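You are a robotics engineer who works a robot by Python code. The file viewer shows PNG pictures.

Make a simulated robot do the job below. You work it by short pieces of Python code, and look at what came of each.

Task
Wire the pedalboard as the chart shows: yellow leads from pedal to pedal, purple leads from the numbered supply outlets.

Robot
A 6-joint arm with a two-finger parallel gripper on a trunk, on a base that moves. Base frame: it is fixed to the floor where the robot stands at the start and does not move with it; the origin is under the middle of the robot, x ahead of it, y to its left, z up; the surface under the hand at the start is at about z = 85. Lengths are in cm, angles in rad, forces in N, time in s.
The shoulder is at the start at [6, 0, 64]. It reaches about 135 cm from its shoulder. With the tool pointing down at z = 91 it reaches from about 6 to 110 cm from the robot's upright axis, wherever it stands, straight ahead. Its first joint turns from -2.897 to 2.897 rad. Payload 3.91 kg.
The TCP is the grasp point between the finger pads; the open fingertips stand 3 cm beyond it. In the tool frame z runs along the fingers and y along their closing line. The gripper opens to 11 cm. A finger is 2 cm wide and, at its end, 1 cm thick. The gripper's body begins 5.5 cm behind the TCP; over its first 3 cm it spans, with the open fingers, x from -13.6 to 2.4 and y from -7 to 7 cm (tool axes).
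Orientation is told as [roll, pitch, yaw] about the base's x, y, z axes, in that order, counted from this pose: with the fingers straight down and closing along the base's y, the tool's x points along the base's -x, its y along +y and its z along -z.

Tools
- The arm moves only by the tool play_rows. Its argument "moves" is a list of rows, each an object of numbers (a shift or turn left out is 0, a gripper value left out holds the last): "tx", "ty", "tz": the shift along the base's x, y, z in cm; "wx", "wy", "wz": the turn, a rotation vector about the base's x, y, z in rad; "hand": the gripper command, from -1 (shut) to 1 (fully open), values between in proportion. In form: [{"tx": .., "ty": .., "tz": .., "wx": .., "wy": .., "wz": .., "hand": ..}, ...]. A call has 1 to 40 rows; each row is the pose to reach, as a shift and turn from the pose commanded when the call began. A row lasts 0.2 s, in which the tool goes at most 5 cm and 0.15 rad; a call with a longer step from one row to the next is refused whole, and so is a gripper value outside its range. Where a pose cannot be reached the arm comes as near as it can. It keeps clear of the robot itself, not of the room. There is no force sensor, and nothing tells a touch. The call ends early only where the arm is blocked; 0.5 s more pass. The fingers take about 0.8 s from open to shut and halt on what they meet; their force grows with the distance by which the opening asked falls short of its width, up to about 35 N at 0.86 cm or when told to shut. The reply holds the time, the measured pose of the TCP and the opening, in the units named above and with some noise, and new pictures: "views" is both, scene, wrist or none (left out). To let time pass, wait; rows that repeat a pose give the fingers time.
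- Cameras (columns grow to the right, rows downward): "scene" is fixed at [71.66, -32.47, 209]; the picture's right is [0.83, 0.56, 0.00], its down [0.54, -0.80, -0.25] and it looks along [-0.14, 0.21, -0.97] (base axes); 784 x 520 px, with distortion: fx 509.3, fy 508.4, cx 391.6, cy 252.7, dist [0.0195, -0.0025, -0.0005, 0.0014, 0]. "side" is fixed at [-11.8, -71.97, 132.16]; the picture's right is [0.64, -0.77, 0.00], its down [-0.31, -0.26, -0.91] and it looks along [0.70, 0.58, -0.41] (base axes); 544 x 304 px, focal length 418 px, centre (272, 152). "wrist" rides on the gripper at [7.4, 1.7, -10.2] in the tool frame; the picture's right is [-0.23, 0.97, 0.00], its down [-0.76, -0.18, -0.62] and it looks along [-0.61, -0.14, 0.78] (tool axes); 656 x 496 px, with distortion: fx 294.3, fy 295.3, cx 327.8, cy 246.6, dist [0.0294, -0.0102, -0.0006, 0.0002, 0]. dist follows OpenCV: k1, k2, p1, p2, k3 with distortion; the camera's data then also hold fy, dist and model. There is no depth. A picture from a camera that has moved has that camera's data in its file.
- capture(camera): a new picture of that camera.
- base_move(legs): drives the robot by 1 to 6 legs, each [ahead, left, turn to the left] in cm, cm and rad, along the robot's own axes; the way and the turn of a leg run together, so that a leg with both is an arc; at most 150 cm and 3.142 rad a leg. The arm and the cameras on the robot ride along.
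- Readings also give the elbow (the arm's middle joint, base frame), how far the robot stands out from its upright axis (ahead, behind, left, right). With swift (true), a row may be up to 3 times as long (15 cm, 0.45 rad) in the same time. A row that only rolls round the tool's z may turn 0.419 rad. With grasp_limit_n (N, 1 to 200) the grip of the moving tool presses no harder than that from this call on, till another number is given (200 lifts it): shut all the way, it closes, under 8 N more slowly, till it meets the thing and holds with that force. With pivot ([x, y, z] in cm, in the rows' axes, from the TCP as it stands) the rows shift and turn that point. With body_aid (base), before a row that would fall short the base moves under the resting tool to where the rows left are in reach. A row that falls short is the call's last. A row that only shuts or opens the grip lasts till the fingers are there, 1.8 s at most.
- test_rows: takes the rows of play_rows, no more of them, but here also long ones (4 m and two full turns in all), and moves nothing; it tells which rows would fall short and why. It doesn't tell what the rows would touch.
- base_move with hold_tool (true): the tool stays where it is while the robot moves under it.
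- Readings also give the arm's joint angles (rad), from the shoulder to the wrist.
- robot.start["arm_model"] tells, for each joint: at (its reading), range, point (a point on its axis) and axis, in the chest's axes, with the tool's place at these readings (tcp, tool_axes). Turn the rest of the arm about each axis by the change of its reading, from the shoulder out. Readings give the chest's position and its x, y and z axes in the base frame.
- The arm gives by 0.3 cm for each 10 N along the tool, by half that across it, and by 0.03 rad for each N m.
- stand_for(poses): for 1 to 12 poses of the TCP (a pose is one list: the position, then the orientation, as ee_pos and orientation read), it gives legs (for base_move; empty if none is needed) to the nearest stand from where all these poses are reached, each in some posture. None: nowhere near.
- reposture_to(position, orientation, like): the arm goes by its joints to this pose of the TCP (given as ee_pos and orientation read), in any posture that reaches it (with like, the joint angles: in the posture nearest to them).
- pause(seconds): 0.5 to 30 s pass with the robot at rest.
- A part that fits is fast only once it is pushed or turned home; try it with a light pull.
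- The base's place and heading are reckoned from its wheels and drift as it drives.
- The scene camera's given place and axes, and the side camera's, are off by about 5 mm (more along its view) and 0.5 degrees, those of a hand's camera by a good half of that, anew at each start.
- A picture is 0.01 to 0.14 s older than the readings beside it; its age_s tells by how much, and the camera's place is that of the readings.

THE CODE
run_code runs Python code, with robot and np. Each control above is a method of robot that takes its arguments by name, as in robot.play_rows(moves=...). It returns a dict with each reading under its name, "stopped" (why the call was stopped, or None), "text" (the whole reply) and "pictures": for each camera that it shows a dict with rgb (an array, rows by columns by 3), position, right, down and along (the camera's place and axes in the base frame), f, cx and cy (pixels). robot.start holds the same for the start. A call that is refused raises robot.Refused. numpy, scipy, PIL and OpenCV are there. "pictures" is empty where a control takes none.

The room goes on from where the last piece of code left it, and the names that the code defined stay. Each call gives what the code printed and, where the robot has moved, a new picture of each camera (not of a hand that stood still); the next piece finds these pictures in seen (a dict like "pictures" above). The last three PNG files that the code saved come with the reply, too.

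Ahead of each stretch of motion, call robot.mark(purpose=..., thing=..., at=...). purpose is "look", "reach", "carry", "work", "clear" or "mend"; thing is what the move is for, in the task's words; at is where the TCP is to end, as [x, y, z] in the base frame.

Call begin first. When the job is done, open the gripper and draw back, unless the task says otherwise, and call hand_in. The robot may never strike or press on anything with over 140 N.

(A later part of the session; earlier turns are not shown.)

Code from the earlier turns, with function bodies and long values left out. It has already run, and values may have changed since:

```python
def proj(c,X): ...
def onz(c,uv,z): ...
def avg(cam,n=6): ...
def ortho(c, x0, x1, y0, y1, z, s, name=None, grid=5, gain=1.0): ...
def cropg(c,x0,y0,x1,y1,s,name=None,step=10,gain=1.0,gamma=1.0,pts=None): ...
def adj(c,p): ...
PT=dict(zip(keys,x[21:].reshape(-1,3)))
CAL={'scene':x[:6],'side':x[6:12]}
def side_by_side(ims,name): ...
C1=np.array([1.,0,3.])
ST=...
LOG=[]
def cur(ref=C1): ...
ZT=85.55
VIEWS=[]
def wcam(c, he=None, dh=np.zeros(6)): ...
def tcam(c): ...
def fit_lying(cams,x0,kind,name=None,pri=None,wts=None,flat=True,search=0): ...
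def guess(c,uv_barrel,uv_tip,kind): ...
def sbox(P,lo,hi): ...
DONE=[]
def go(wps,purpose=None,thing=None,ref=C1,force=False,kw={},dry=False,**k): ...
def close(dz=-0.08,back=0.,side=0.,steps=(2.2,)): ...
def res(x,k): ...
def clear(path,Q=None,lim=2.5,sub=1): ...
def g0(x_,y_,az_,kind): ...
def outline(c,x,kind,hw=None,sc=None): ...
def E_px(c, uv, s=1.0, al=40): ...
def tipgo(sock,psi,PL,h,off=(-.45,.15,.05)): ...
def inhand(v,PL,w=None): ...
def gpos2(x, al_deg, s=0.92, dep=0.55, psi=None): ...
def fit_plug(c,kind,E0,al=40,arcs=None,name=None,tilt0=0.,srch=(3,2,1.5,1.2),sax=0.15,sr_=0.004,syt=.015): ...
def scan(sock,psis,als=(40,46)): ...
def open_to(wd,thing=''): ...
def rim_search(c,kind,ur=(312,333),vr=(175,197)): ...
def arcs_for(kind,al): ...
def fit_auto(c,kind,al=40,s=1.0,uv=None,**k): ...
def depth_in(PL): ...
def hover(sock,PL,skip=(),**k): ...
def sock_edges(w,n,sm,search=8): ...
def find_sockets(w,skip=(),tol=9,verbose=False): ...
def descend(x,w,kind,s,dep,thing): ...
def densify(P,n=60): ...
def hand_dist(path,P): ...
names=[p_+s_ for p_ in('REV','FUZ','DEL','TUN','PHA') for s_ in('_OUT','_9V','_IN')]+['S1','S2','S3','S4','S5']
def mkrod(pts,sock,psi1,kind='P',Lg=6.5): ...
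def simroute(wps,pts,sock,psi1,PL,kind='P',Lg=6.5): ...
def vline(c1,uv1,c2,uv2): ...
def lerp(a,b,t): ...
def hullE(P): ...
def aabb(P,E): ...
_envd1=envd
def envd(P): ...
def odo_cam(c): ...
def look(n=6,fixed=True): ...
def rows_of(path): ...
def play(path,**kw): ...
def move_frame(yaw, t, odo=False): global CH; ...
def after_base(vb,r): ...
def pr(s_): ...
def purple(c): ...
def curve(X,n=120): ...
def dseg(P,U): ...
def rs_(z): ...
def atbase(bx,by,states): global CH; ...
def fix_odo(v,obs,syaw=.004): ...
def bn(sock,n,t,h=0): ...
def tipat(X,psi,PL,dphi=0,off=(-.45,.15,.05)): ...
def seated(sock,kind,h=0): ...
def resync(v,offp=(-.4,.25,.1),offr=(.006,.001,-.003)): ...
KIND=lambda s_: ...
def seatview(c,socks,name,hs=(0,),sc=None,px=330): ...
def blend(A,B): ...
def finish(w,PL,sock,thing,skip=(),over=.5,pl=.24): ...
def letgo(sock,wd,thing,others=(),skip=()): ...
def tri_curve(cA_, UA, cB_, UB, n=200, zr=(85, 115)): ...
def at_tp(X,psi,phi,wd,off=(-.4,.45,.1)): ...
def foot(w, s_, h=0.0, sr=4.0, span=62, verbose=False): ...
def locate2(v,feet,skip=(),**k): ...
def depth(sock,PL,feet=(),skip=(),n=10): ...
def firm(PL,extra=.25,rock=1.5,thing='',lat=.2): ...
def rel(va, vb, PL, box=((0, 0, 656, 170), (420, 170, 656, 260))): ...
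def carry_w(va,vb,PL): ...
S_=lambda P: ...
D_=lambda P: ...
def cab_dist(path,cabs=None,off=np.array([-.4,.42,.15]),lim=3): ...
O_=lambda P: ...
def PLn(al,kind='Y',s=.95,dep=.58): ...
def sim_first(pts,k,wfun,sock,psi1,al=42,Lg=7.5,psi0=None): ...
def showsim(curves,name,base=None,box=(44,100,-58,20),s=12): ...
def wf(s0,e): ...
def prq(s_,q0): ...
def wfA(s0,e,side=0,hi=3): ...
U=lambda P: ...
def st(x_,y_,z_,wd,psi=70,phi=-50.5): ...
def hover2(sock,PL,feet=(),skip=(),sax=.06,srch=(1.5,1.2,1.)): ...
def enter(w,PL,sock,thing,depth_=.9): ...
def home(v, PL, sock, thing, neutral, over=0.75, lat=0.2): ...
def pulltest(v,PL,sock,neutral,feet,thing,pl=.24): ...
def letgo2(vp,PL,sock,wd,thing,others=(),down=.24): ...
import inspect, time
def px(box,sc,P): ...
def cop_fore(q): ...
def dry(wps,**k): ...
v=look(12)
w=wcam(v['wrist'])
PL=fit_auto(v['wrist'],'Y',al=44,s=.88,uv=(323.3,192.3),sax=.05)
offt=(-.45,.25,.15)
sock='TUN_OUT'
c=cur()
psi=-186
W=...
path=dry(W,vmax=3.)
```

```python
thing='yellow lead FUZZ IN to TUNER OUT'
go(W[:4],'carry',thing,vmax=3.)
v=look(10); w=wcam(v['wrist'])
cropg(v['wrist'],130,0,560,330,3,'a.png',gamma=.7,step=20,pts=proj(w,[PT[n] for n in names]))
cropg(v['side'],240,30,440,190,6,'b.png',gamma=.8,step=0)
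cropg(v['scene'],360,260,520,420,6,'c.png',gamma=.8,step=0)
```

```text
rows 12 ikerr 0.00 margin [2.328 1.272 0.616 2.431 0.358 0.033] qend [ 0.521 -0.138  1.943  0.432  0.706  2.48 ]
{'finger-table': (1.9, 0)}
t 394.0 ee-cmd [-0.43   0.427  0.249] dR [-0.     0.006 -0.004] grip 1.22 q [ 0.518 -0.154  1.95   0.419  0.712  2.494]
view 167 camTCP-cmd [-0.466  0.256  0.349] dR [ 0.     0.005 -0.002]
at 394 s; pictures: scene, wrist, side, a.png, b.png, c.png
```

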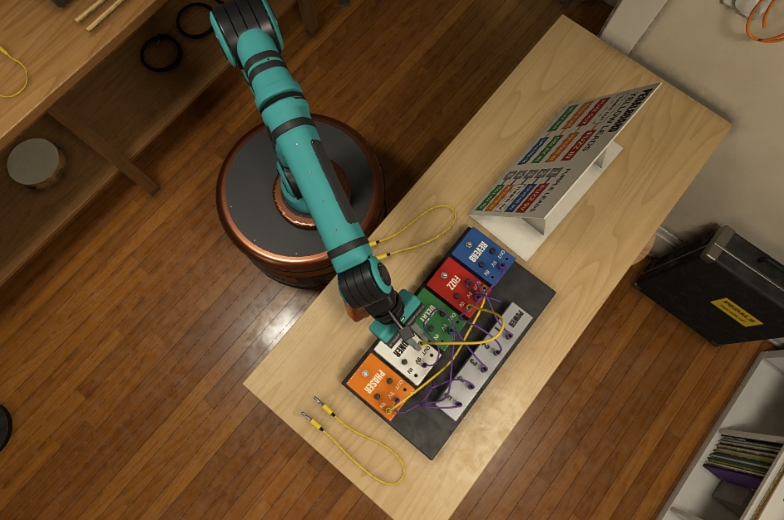

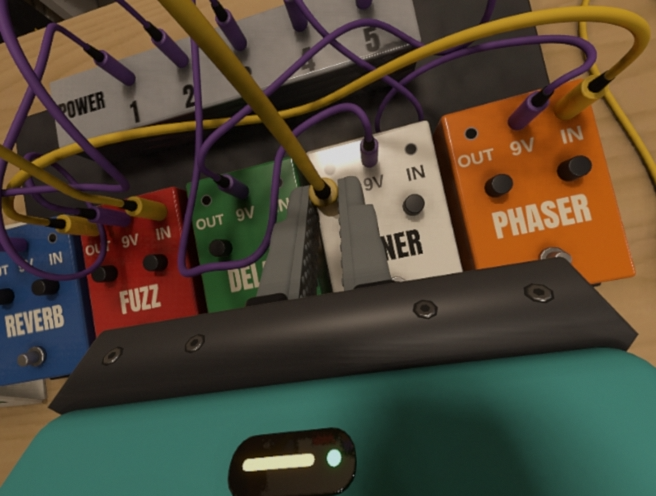

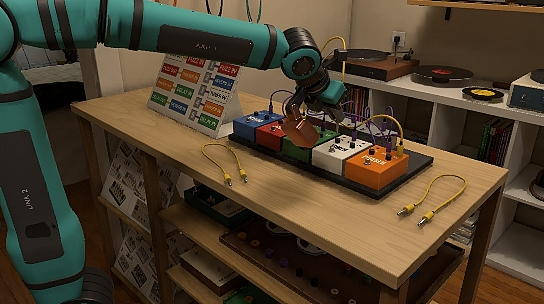

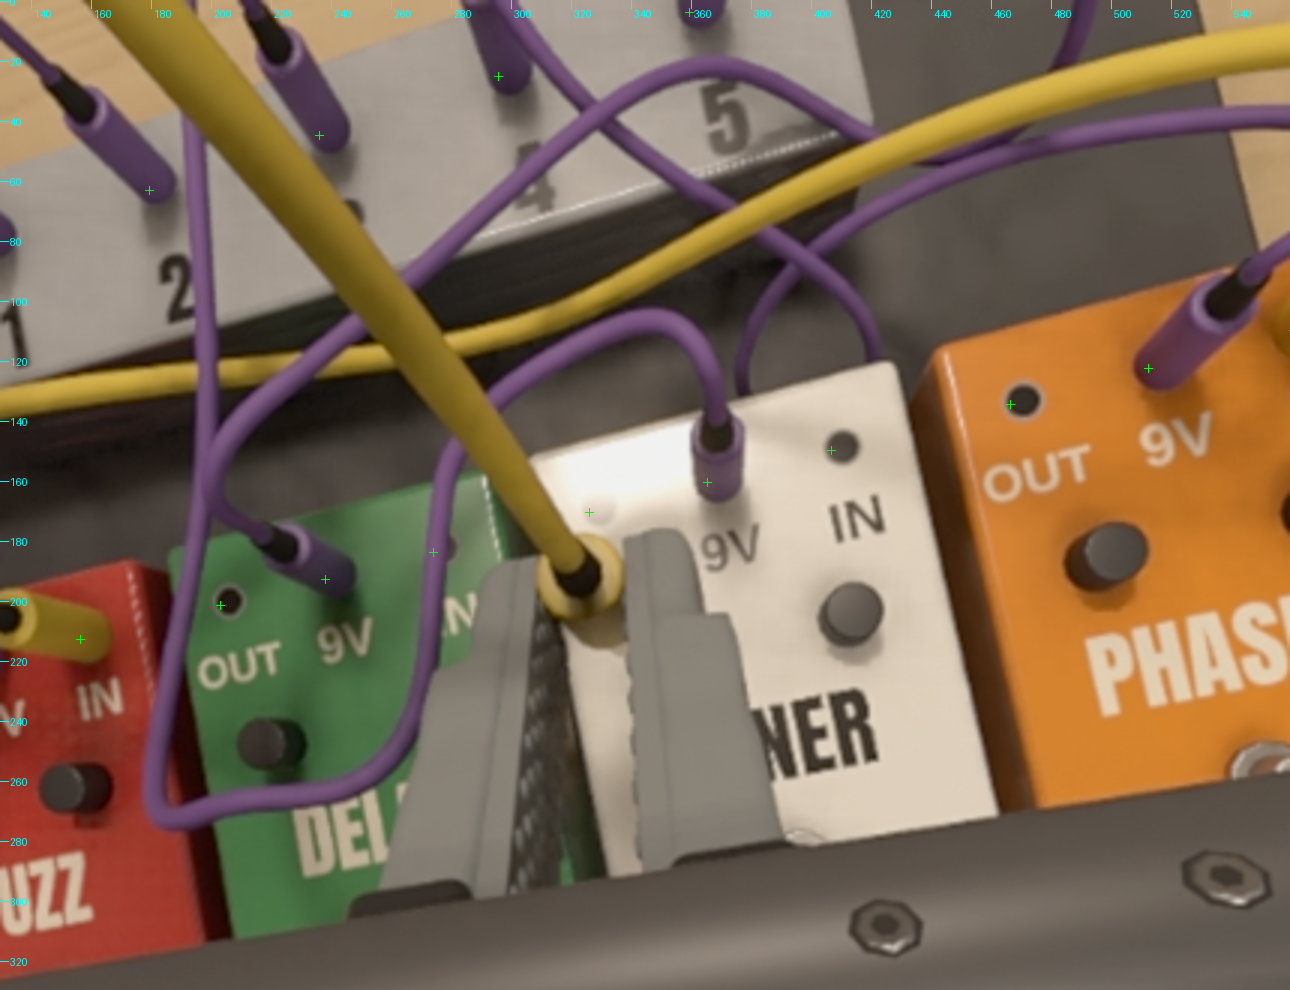

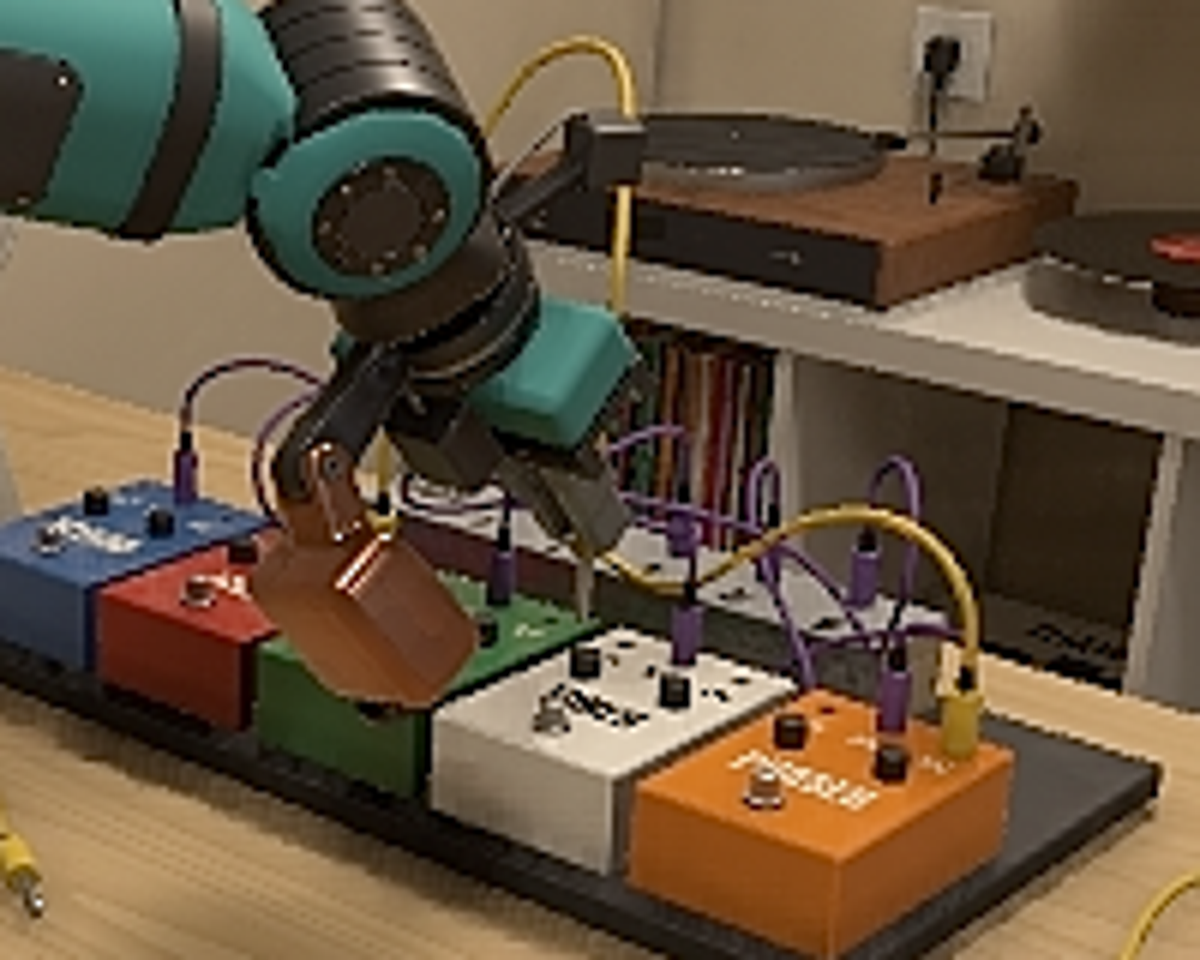

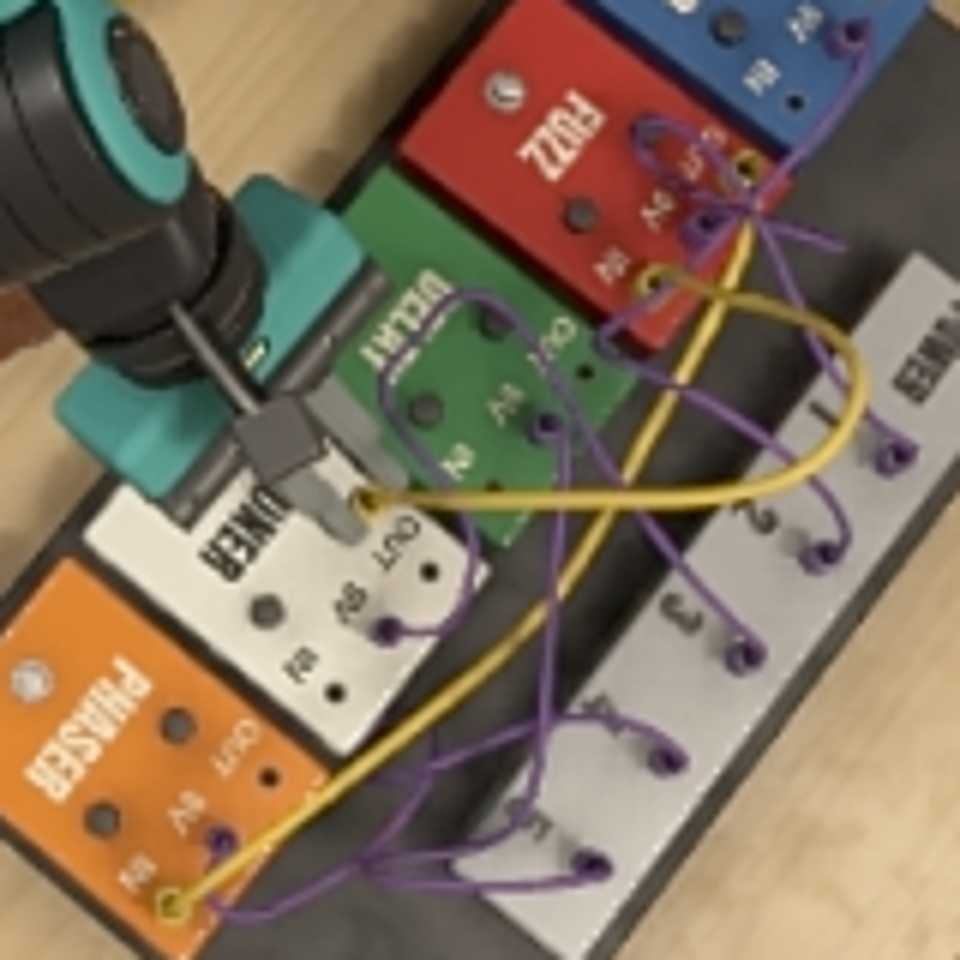

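```python
FEET=['TUN_9V','PHA_9V','DEL_9V']
w,f=locate2(v,FEET,skip=['TUN_OUT','DEL_IN'],sp=.2)
P2=fit_auto(v['wrist'],'Y',al=44,s=.83,uv=proj(tcam(v['wrist']),PL['E']),tilt0=PL['tilt'],sax=.06); PL=blend(P2,PL)
p,R=w['hand']; offt=p+R@PL['tip']-(ST['p']+ST['R']@PL['tip']); print('offt',offt,'axis',R@PL['a'])
W=[tipat(bn(sock,-2.3,0.05,.8),psi,PL,0,off=offt),tipat(bn(sock,0,0,.55),psi,PL,0,off=offt)]
go(W,'carry',thing,vmax=1.6)
v,w,P2=hover2(sock,PL,FEET,skip=['DEL_IN'])
```

```text
TUN_9V offset [0.33 0.06] n 45 inl 45
PHA_9V offset [-0.6   0.25] n 44 inl 42
DEL_9V offset [ 1.1  -0.37] n 45 inl 45
dh [-0.007  0.26   0.043  0.001 -0.     0.002] {'TUN_IN': [0.1, 0.1], 'PHA_OUT': [-0.3, 0.1], 'TUN_9V': [0.0, -0.1], 'PHA_9V': [0.1, -0.0], 'DEL_9V': [-0.0, 0.1]}
E [1.059 0.014 1.909] axial 0.00 tilt -0.7 ytilt -0.4 tip [-2.812 -0.026  6.024] {'front': (17, 0.07), 'rear': (54, 0.4), 'base': (27, 0.11)}
start [323.07  191.989] corner ahead of rear face 0.83, axis above corner 0.70
offt [-0.506  0.522  0.382] axis [-0.028  0.015 -0.999]
rows 5 ikerr 0.00 margin [2.343 1.331 0.606 2.397 1.318 0.531] qend [ 0.495 -0.086  1.929  0.455  0.641  2.471]
{'finger-plugs': (0.2, 4)}
t 395.4 ee-cmd [-0.238  0.216  0.017] dR [ 0.002 -0.    -0.002] grip 1.22 q [ 0.494 -0.099  1.939  0.456  0.641  2.473]
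view 168 camTCP-cmd [-0.407  0.138  0.053] dR [ 0.002 -0.001 -0.002]
TUN_9V offset [ 0.86 -0.22] n 34 inl 26
PHA_9V offset [-0.5   0.12] n 45 inl 42
DEL_9V offset [0.52 0.09] n 45 inl 40
dh [ 0.07   0.306  0.062 -0.003  0.     0.001] {'DEL_OUT': [0.2, 0.1], 'TUN_IN': [0.3, -0.1], 'PHA_OUT': [-0.2, 0.0], 'TUN_9V': [-0.5, 0.2], 'PHA_9V': [0.1, -0.0], 'DEL_9V': [-0.2, -0.1]}
E [1.077 0.018 1.89 ] axial -0.02 tilt -0.6 ytilt -0.2 tip [-2.805 -0.001  5.995] {'front': (17, 0.1), 'rear': (53, 0.3), 'base': (27, 0.11)}
start [322.867 191.646] corner ahead of rear face 0.85, axis above corner 0.71
tip-socket [ 0.178 -0.083  0.286] axis [ 0.003  0.011 -1.   ] hand-cmd at tip [-0.328  0.44   0.118]
tip-socket [ 0.138 -0.122  0.309] axis [-0.008  0.004 -1.   ] hand-cmd at tip [-0.328  0.44   0.118]
at 395 s; pictures: scene, wrist, side, a.png
```

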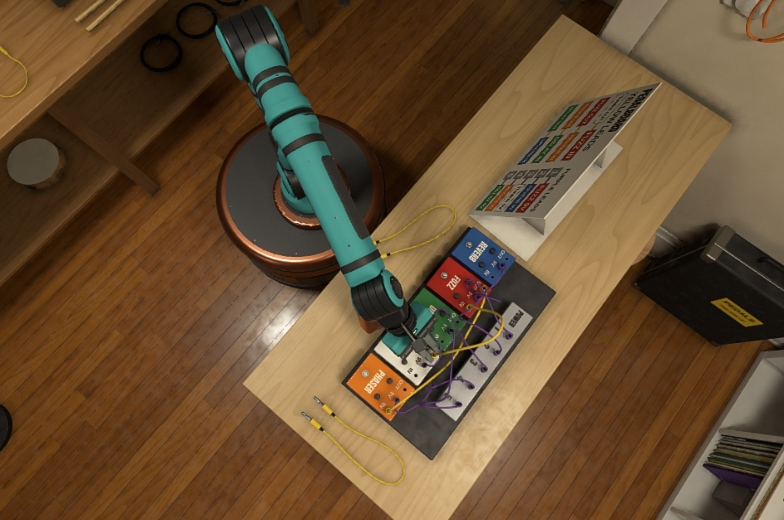

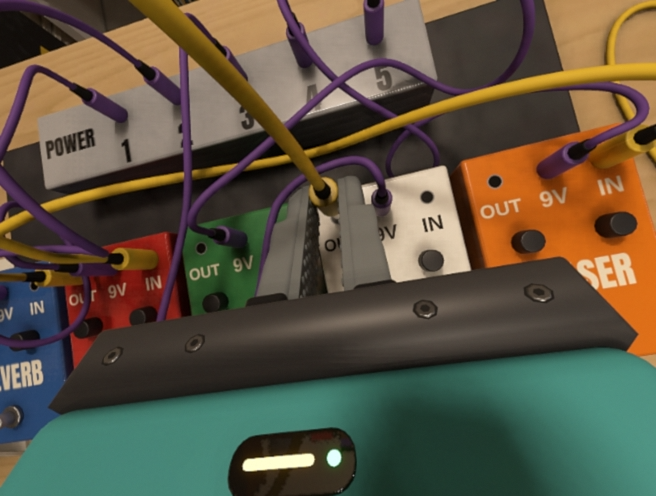

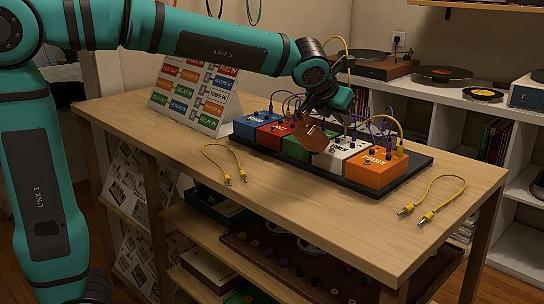

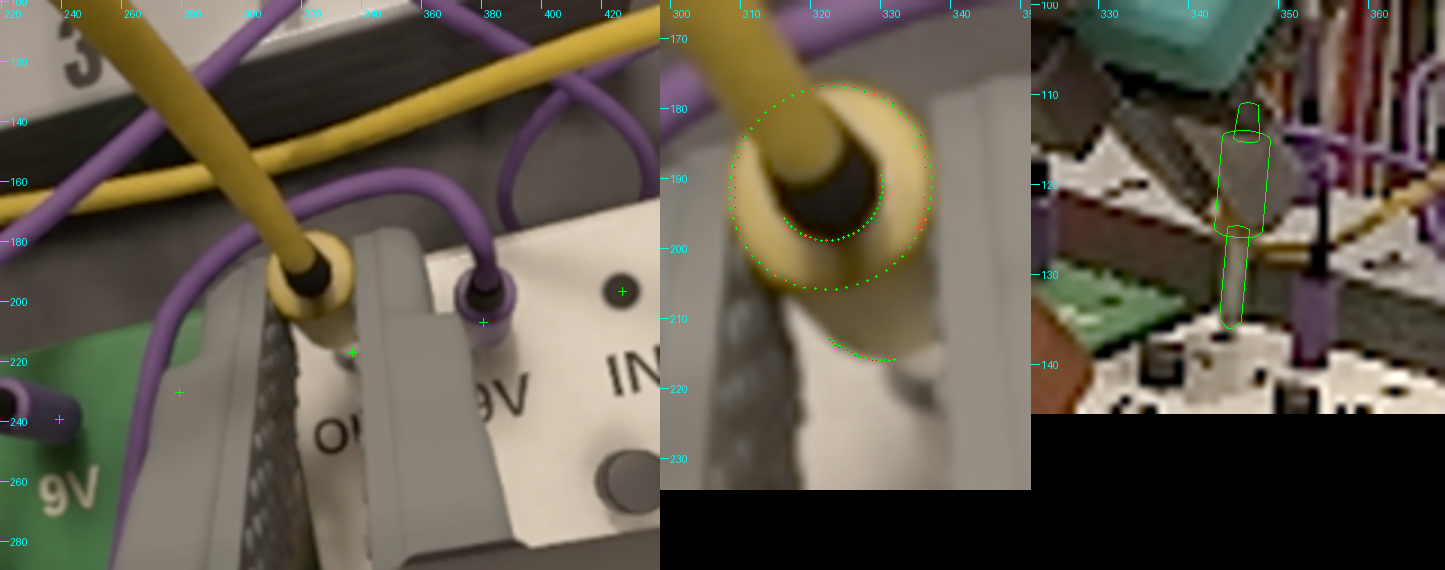

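```python
PL=blend(P2,PL); neutral=enter(w,PL,sock,thing); print('neutral',neutral)
v=depth(sock,PL,FEET,skip=['DEL_IN'])
side_by_side([cropg(v['wrist'],220,100,440,290,3,gamma=.7,step=20),v['P']['im'],outline(v['side'],inhand(v,PL,v['w']),'Y')],'a.png')
```

```text
t 396.5 ee-cmd [-0.359  0.242  0.161] dR [ 0.003 -0.008 -0.003] grip 1.22 q [ 0.496 -0.103  1.963  0.48   0.614  2.447]
neutral [-0.328  0.44   0.118]
view 169 camTCP-cmd [-0.385  0.118  0.192] dR [ 0.003 -0.006 -0.002]
n 6 face [-0.02 -0.01  2.27] refit rear 5.02 axis [0.    0.003] low 2.75 hand-cmd [-0.35  0.45  0.34]
at 397 s; pictures: scene, wrist, side, a.png
```

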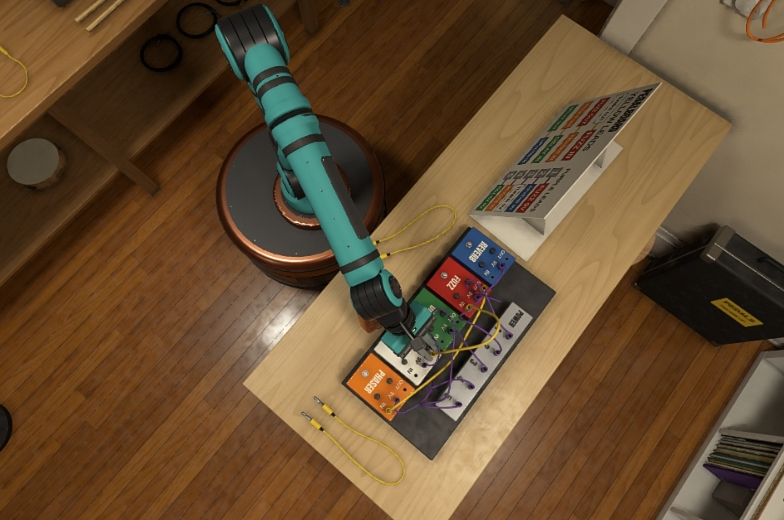

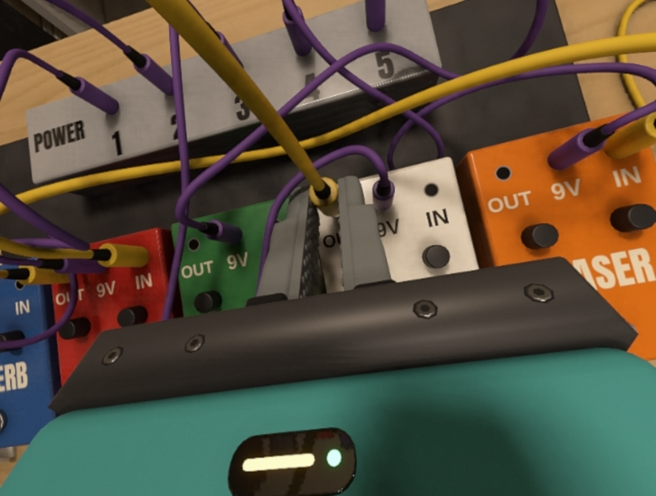

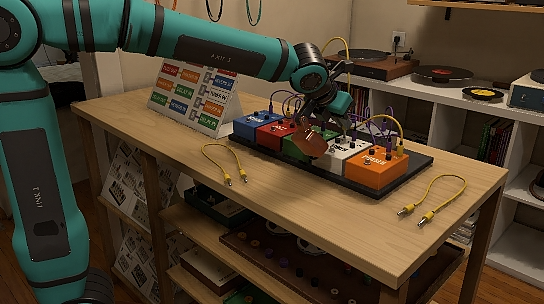

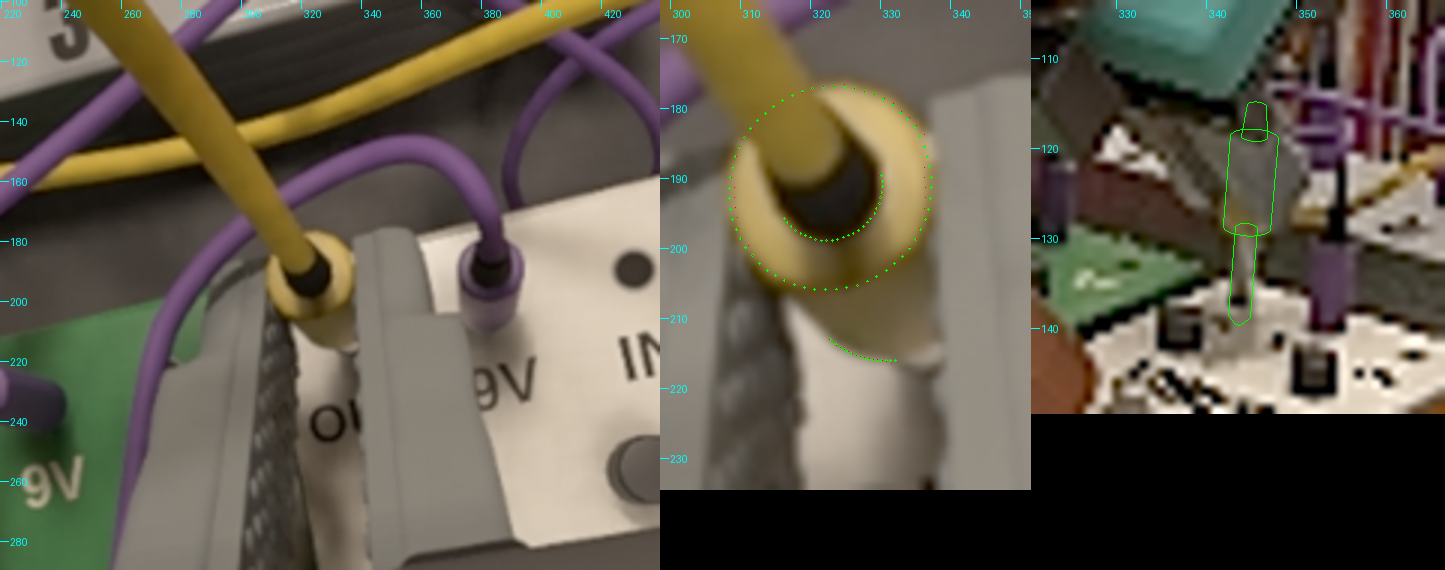

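```python
home(v,PL,sock,thing,neutral)
v=depth(sock,PL,FEET,skip=['DEL_IN'])
side_by_side([cropg(v['wrist'],220,100,440,290,3,gamma=.7,step=20),v['P']['im'],outline(v['side'],inhand(v,PL,v['w']),'Y')],'a.png')
```

```text
{'finger-pedals': (0.3, 0), 'finger-knobs': (1.1, 0), 'finger-plugs': (0.4, 0)}
t 398.0 ee-cmd [-0.478  0.317  0.571] dR [-0.003 -0.01  -0.006] grip 1.22 q [ 0.492 -0.093  1.998  0.506  0.569  2.414]
view 170 camTCP-cmd [-0.574  0.21   0.679] dR [-0.003 -0.009 -0.003]
n 6 face [-0.01 -0.   -0.02] refit rear 2.67 axis [0.006 0.015] low 0.45 hand-cmd [-0.49  0.48  0.85]
at 398 s; pictures: scene, wrist, side, a.png
```

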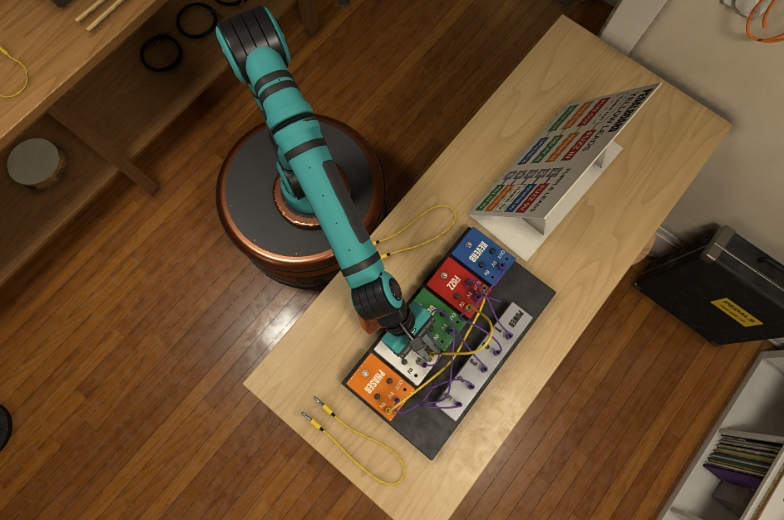

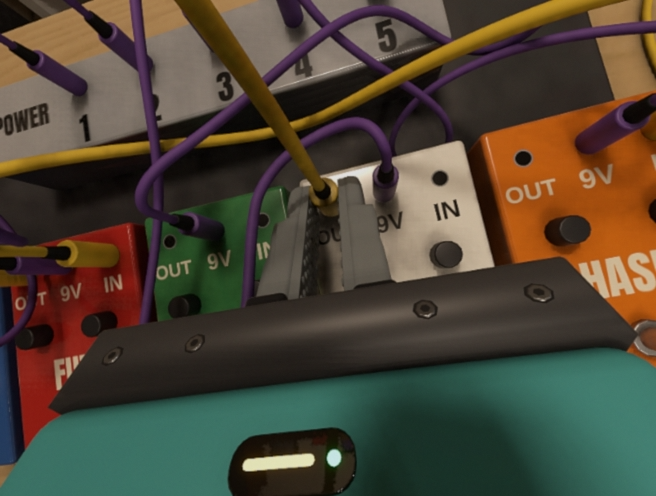

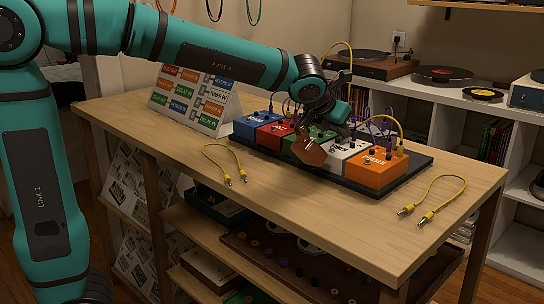

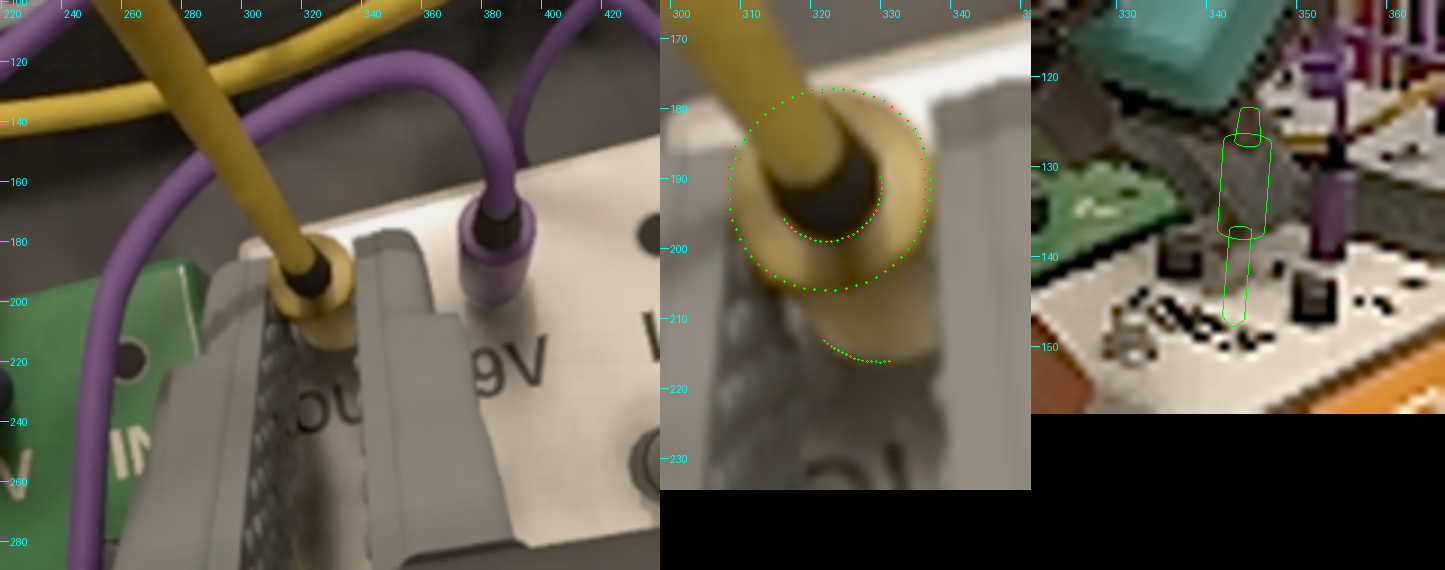

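```python
v,rise=pulltest(v,PL,sock,neutral,FEET,thing)
if rise<.05:
    vp=v; v,w=letgo2(v,PL,sock,1.7,thing,['FUZ_IN','TUN_9V','DEL_9V'])
```

```text
t 398.5 ee-cmd [-0.263  0.27  -0.288] dR [ 0.001  0.004 -0.004] grip 1.22 q [ 0.492 -0.091  1.993  0.489  0.585  2.433]
view 171 camTCP-cmd [-0.333  0.257 -0.23 ] dR [ 0.003  0.006 -0.003]
n 7 face [-0.   -0.01 -0.02] refit rear 2.68 axis [-0.009  0.017] low 0.47 hand-cmd [-0.32  0.45 -0.12]
moved [ 0.01  -0.004  0.007] turned [0.003 0.011 0.   ] pts 83 med err 0.03
pull 0.24 rise 0.007
t 399.2 ee-cmd [-0.283  0.33   0.182] dR [ 0.003  0.005 -0.003] grip 1.72 q [ 0.492 -0.093  1.99   0.485  0.59   2.436]
view 172 camTCP-cmd [-0.533  0.316  0.271] dR [ 0.003  0.006 -0.002]
moved [-0.096  0.04   0.181] turned [0.002 0.004 0.001] pts 81 med err 0.04
at 399 s; pictures: scene, wrist, side, a.png
```

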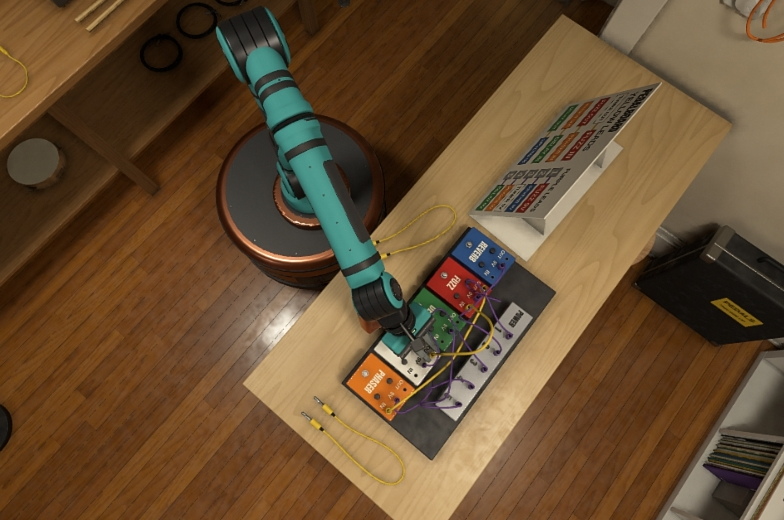

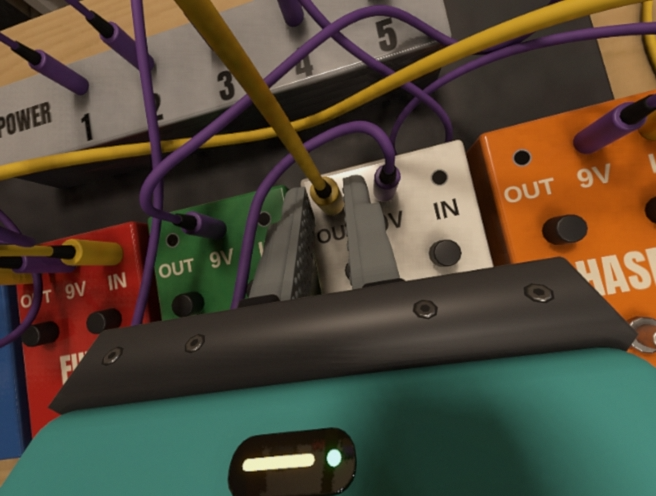

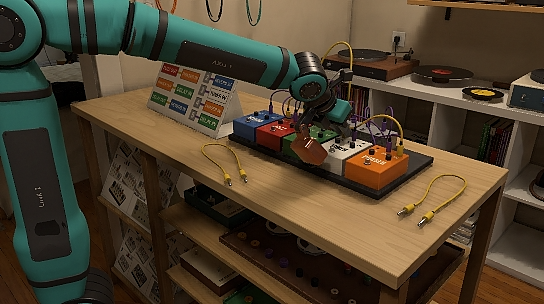

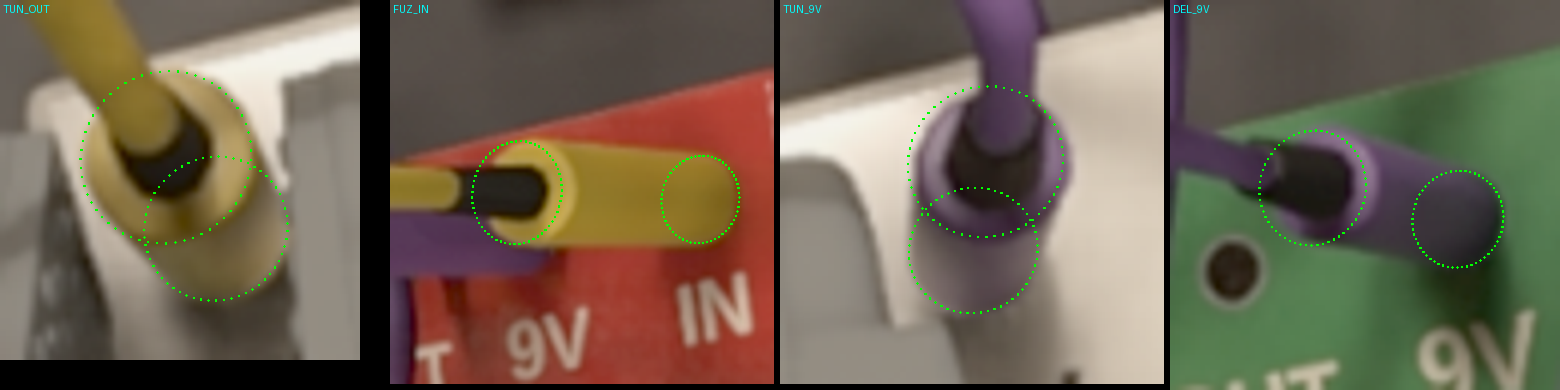

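```python
DONE.append('TUN_OUT')
cs=adj(avg('side',16),CAL['side']); cc=adj(avg('scene',16),CAL['scene'])
side_by_side([cropg(cc,345,190,475,280,6,gamma=.75,step=10),cropg(cs,190,130,270,195,8,gamma=.75,step=10)],'a.png')
cropg(cc,400,250,520,390,7,'b.png',gamma=.75,step=10)
cropg(cs,250,30,420,160,7,'c.png',gamma=.75,step=10)
```

```text
at 399 s; pictures: a.png, b.png, c.png
```

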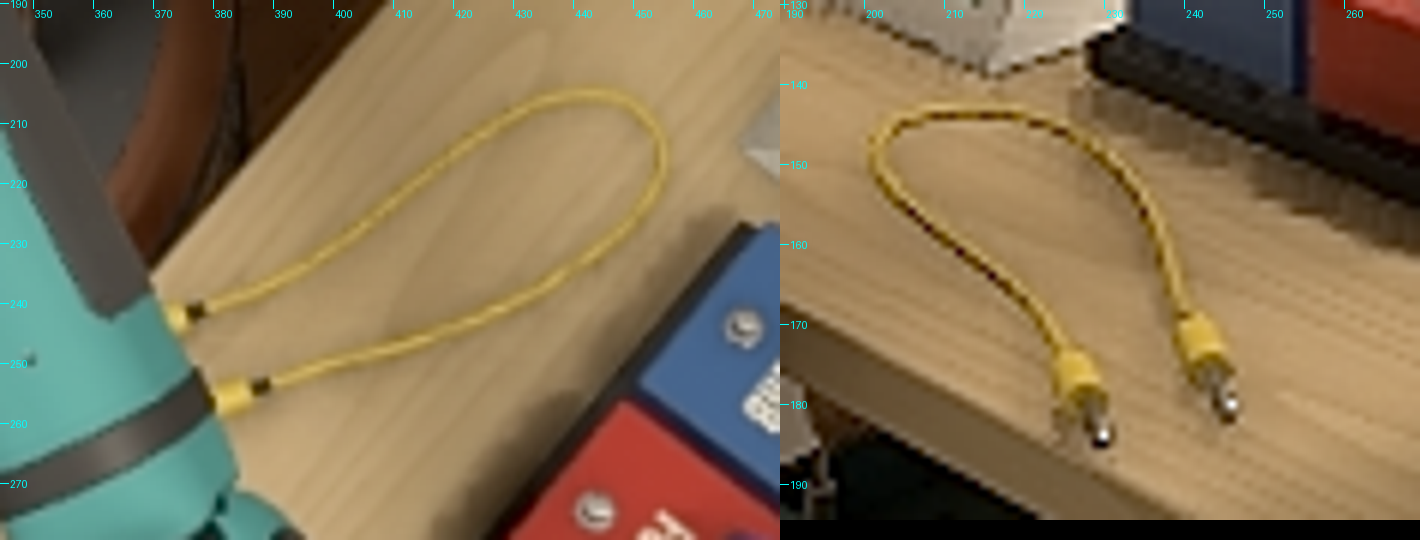

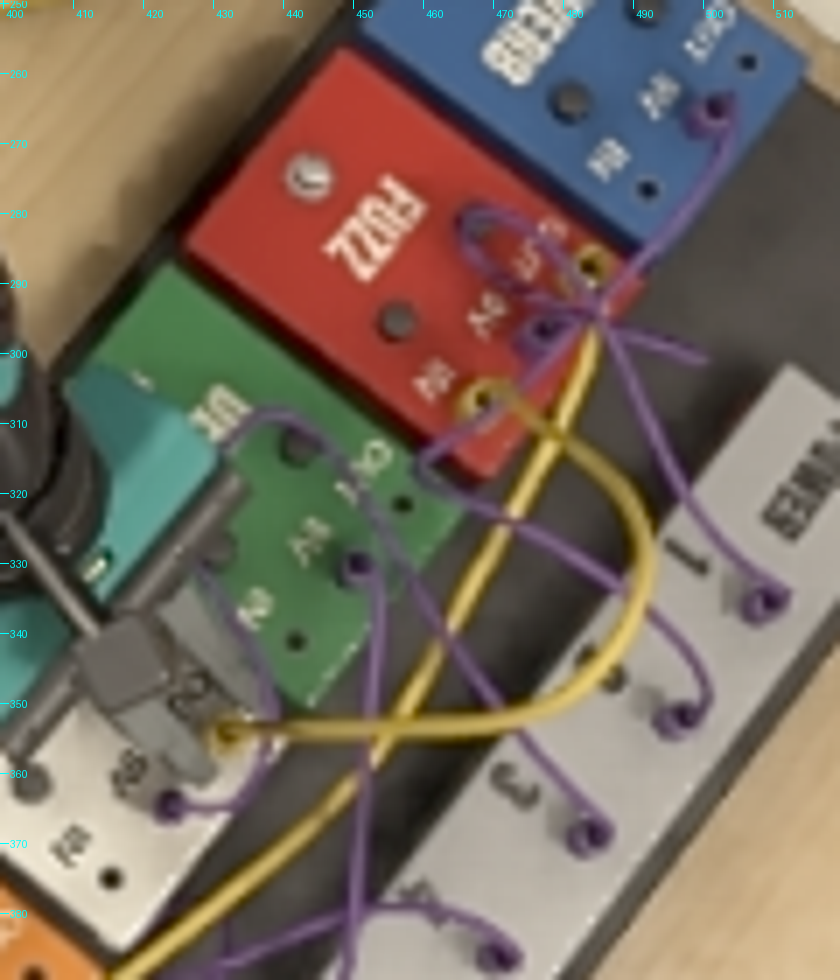

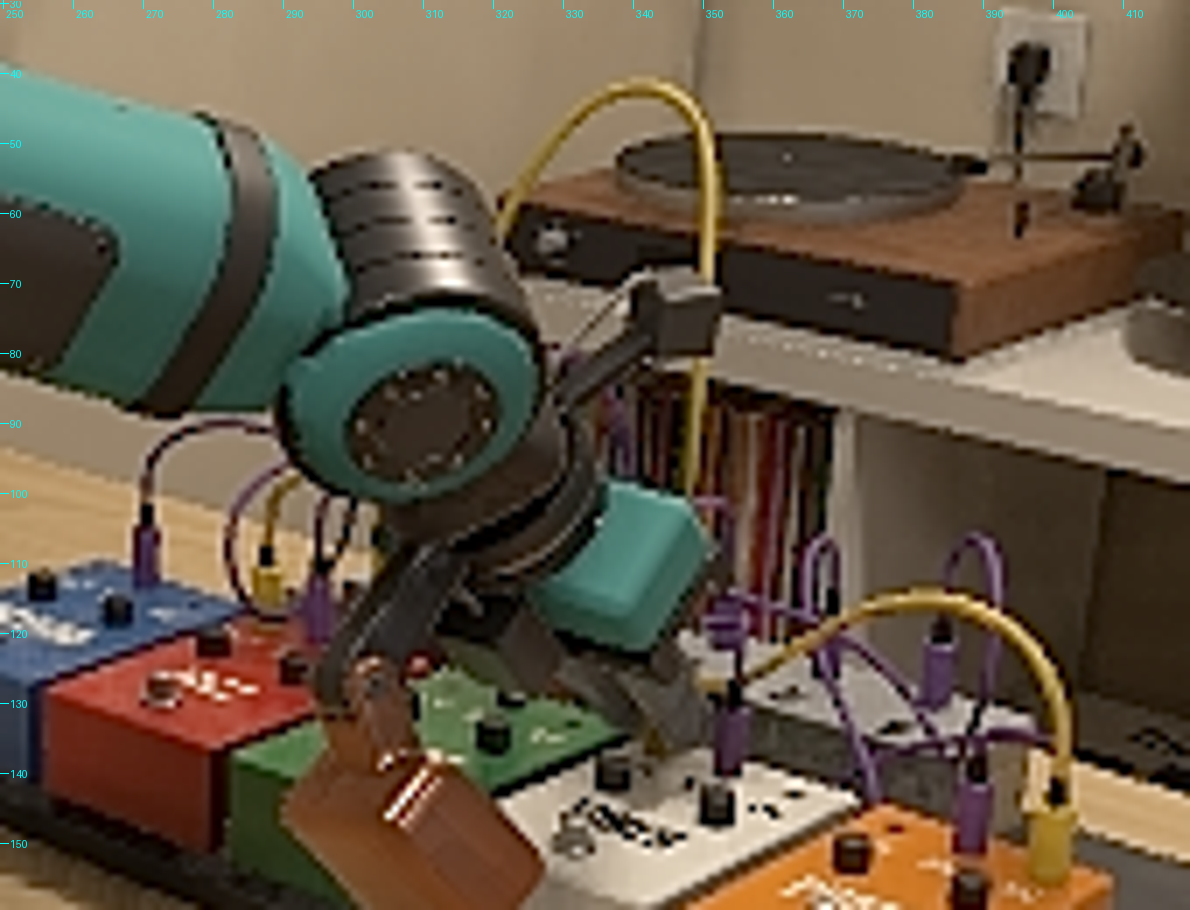

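```python
v163=VIEWS[163]; w164=wcam(VIEWS[164]['wrist'])
xo=fit_lying([v163['scene'],cs],guess(v163['scene'],(371,244.5),(357,249),'Y'),'Y','a.png')
xi=fit_lying([v163['scene'],cs],guess(v163['scene'],(381.5,256),(367,261),'Y'),'Y','b.png')
U=px((345,190),6,[(205,310),(280,283),(370,215),(460,145),(540,102),(600,93),(645,115),(663,160),(645,210),(590,260),(500,308),(390,348),(272,384)])
LY2=densify(np.array([onz(cc,u,ZT+.2) for u in U]),40); print(LY2[::3].round(1), np.linalg.norm(np.diff(LY2,axis=0),axis=1).sum())
```

```text
plug [  48.434   -7.883   85.899 -124.251    3.61 ]
plug [  52.506   -9.003   85.846 -126.335   -0.343]
[[49.7 -6.  85.4]
 [51.6 -3.2 85.4]
 [52.7  0.1 85.4]
 [53.6  3.4 85.4]
 [54.6  6.7 85.4]
 [56.1  9.7 85.4]
 [58.7 11.8 85.4]
 [61.9 10.8 85.4]
 [62.5  7.6 85.4]
 [61.6  4.3 85.4]
 [59.9  1.2 85.4]
 [58.  -1.6 85.4]
 [56.  -4.4 85.4]
 [53.9 -7.  85.4]] 44.64746540362784
at 399 s; pictures: a.png, b.png
```

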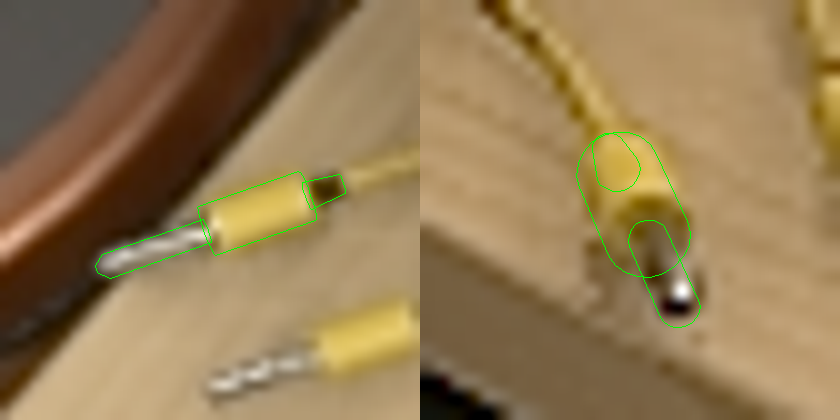

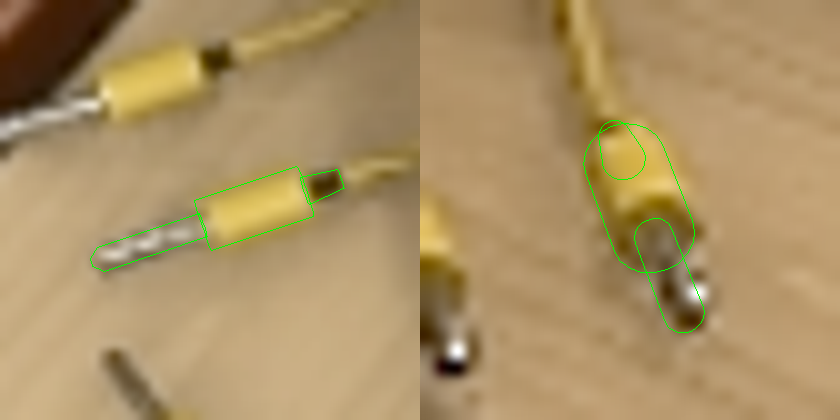

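```python
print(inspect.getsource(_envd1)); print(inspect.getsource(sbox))
for k in ('ZT','ZP'): print(k,globals()[k])
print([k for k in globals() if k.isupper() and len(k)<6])
s0=robot.start['pictures']['scene']; s0=adj(s0,CAL['scene']); ortho(s0,40,92,-60,20,ZT+.2,12,'a.png')
print(len(LOG))
for i in range(len(LOG)-22,len(LOG)):
    p,R,r=LOG[i]; print(i,(p+R@C1).round(1),np.round(r['orientation'],2),r['grip_width'],r['clock'])
```

```text
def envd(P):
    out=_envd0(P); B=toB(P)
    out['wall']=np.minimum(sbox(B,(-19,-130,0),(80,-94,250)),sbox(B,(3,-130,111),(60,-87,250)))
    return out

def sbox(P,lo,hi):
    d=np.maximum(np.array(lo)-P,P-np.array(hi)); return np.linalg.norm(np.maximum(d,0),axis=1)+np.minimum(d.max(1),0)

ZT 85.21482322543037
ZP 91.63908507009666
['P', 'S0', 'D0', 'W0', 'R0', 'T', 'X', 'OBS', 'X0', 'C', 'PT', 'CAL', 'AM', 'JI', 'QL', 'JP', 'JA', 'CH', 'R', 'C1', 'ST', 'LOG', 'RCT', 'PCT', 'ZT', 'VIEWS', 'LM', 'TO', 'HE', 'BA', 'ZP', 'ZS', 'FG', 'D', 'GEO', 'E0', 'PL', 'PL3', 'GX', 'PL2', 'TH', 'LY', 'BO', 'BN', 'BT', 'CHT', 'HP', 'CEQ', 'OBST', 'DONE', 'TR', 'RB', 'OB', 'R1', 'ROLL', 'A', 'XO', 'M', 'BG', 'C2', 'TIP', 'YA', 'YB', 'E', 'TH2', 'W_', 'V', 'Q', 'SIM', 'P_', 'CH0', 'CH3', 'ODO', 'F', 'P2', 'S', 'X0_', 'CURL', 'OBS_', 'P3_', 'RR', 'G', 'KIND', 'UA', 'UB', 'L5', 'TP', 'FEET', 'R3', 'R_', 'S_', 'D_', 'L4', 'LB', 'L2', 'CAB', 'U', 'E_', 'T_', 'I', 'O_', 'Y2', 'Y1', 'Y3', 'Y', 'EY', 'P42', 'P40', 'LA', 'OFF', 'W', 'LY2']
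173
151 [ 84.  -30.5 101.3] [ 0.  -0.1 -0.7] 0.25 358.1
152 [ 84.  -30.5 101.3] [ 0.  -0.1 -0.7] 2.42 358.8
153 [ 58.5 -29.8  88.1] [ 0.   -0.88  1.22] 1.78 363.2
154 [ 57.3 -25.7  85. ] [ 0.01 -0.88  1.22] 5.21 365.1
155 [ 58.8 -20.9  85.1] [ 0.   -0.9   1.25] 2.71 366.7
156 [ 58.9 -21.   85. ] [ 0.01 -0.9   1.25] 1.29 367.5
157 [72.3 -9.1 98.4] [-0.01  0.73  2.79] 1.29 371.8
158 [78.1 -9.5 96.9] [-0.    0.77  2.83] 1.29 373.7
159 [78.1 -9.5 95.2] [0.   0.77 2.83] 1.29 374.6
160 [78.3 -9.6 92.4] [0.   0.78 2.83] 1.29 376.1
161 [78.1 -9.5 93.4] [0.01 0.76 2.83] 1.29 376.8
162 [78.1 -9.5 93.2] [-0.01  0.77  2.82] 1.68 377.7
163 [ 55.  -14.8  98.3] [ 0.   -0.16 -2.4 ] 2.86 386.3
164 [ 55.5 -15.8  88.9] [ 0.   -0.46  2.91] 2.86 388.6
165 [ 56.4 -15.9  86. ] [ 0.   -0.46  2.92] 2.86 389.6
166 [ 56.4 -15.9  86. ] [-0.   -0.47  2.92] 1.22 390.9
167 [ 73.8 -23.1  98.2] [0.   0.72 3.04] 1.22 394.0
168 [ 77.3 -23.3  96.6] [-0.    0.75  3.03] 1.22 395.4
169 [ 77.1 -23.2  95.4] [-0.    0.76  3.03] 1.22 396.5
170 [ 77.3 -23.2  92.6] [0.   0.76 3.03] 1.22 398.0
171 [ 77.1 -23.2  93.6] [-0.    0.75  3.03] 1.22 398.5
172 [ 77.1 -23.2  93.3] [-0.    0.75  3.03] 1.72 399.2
at 399 s; pictures: a.png
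```

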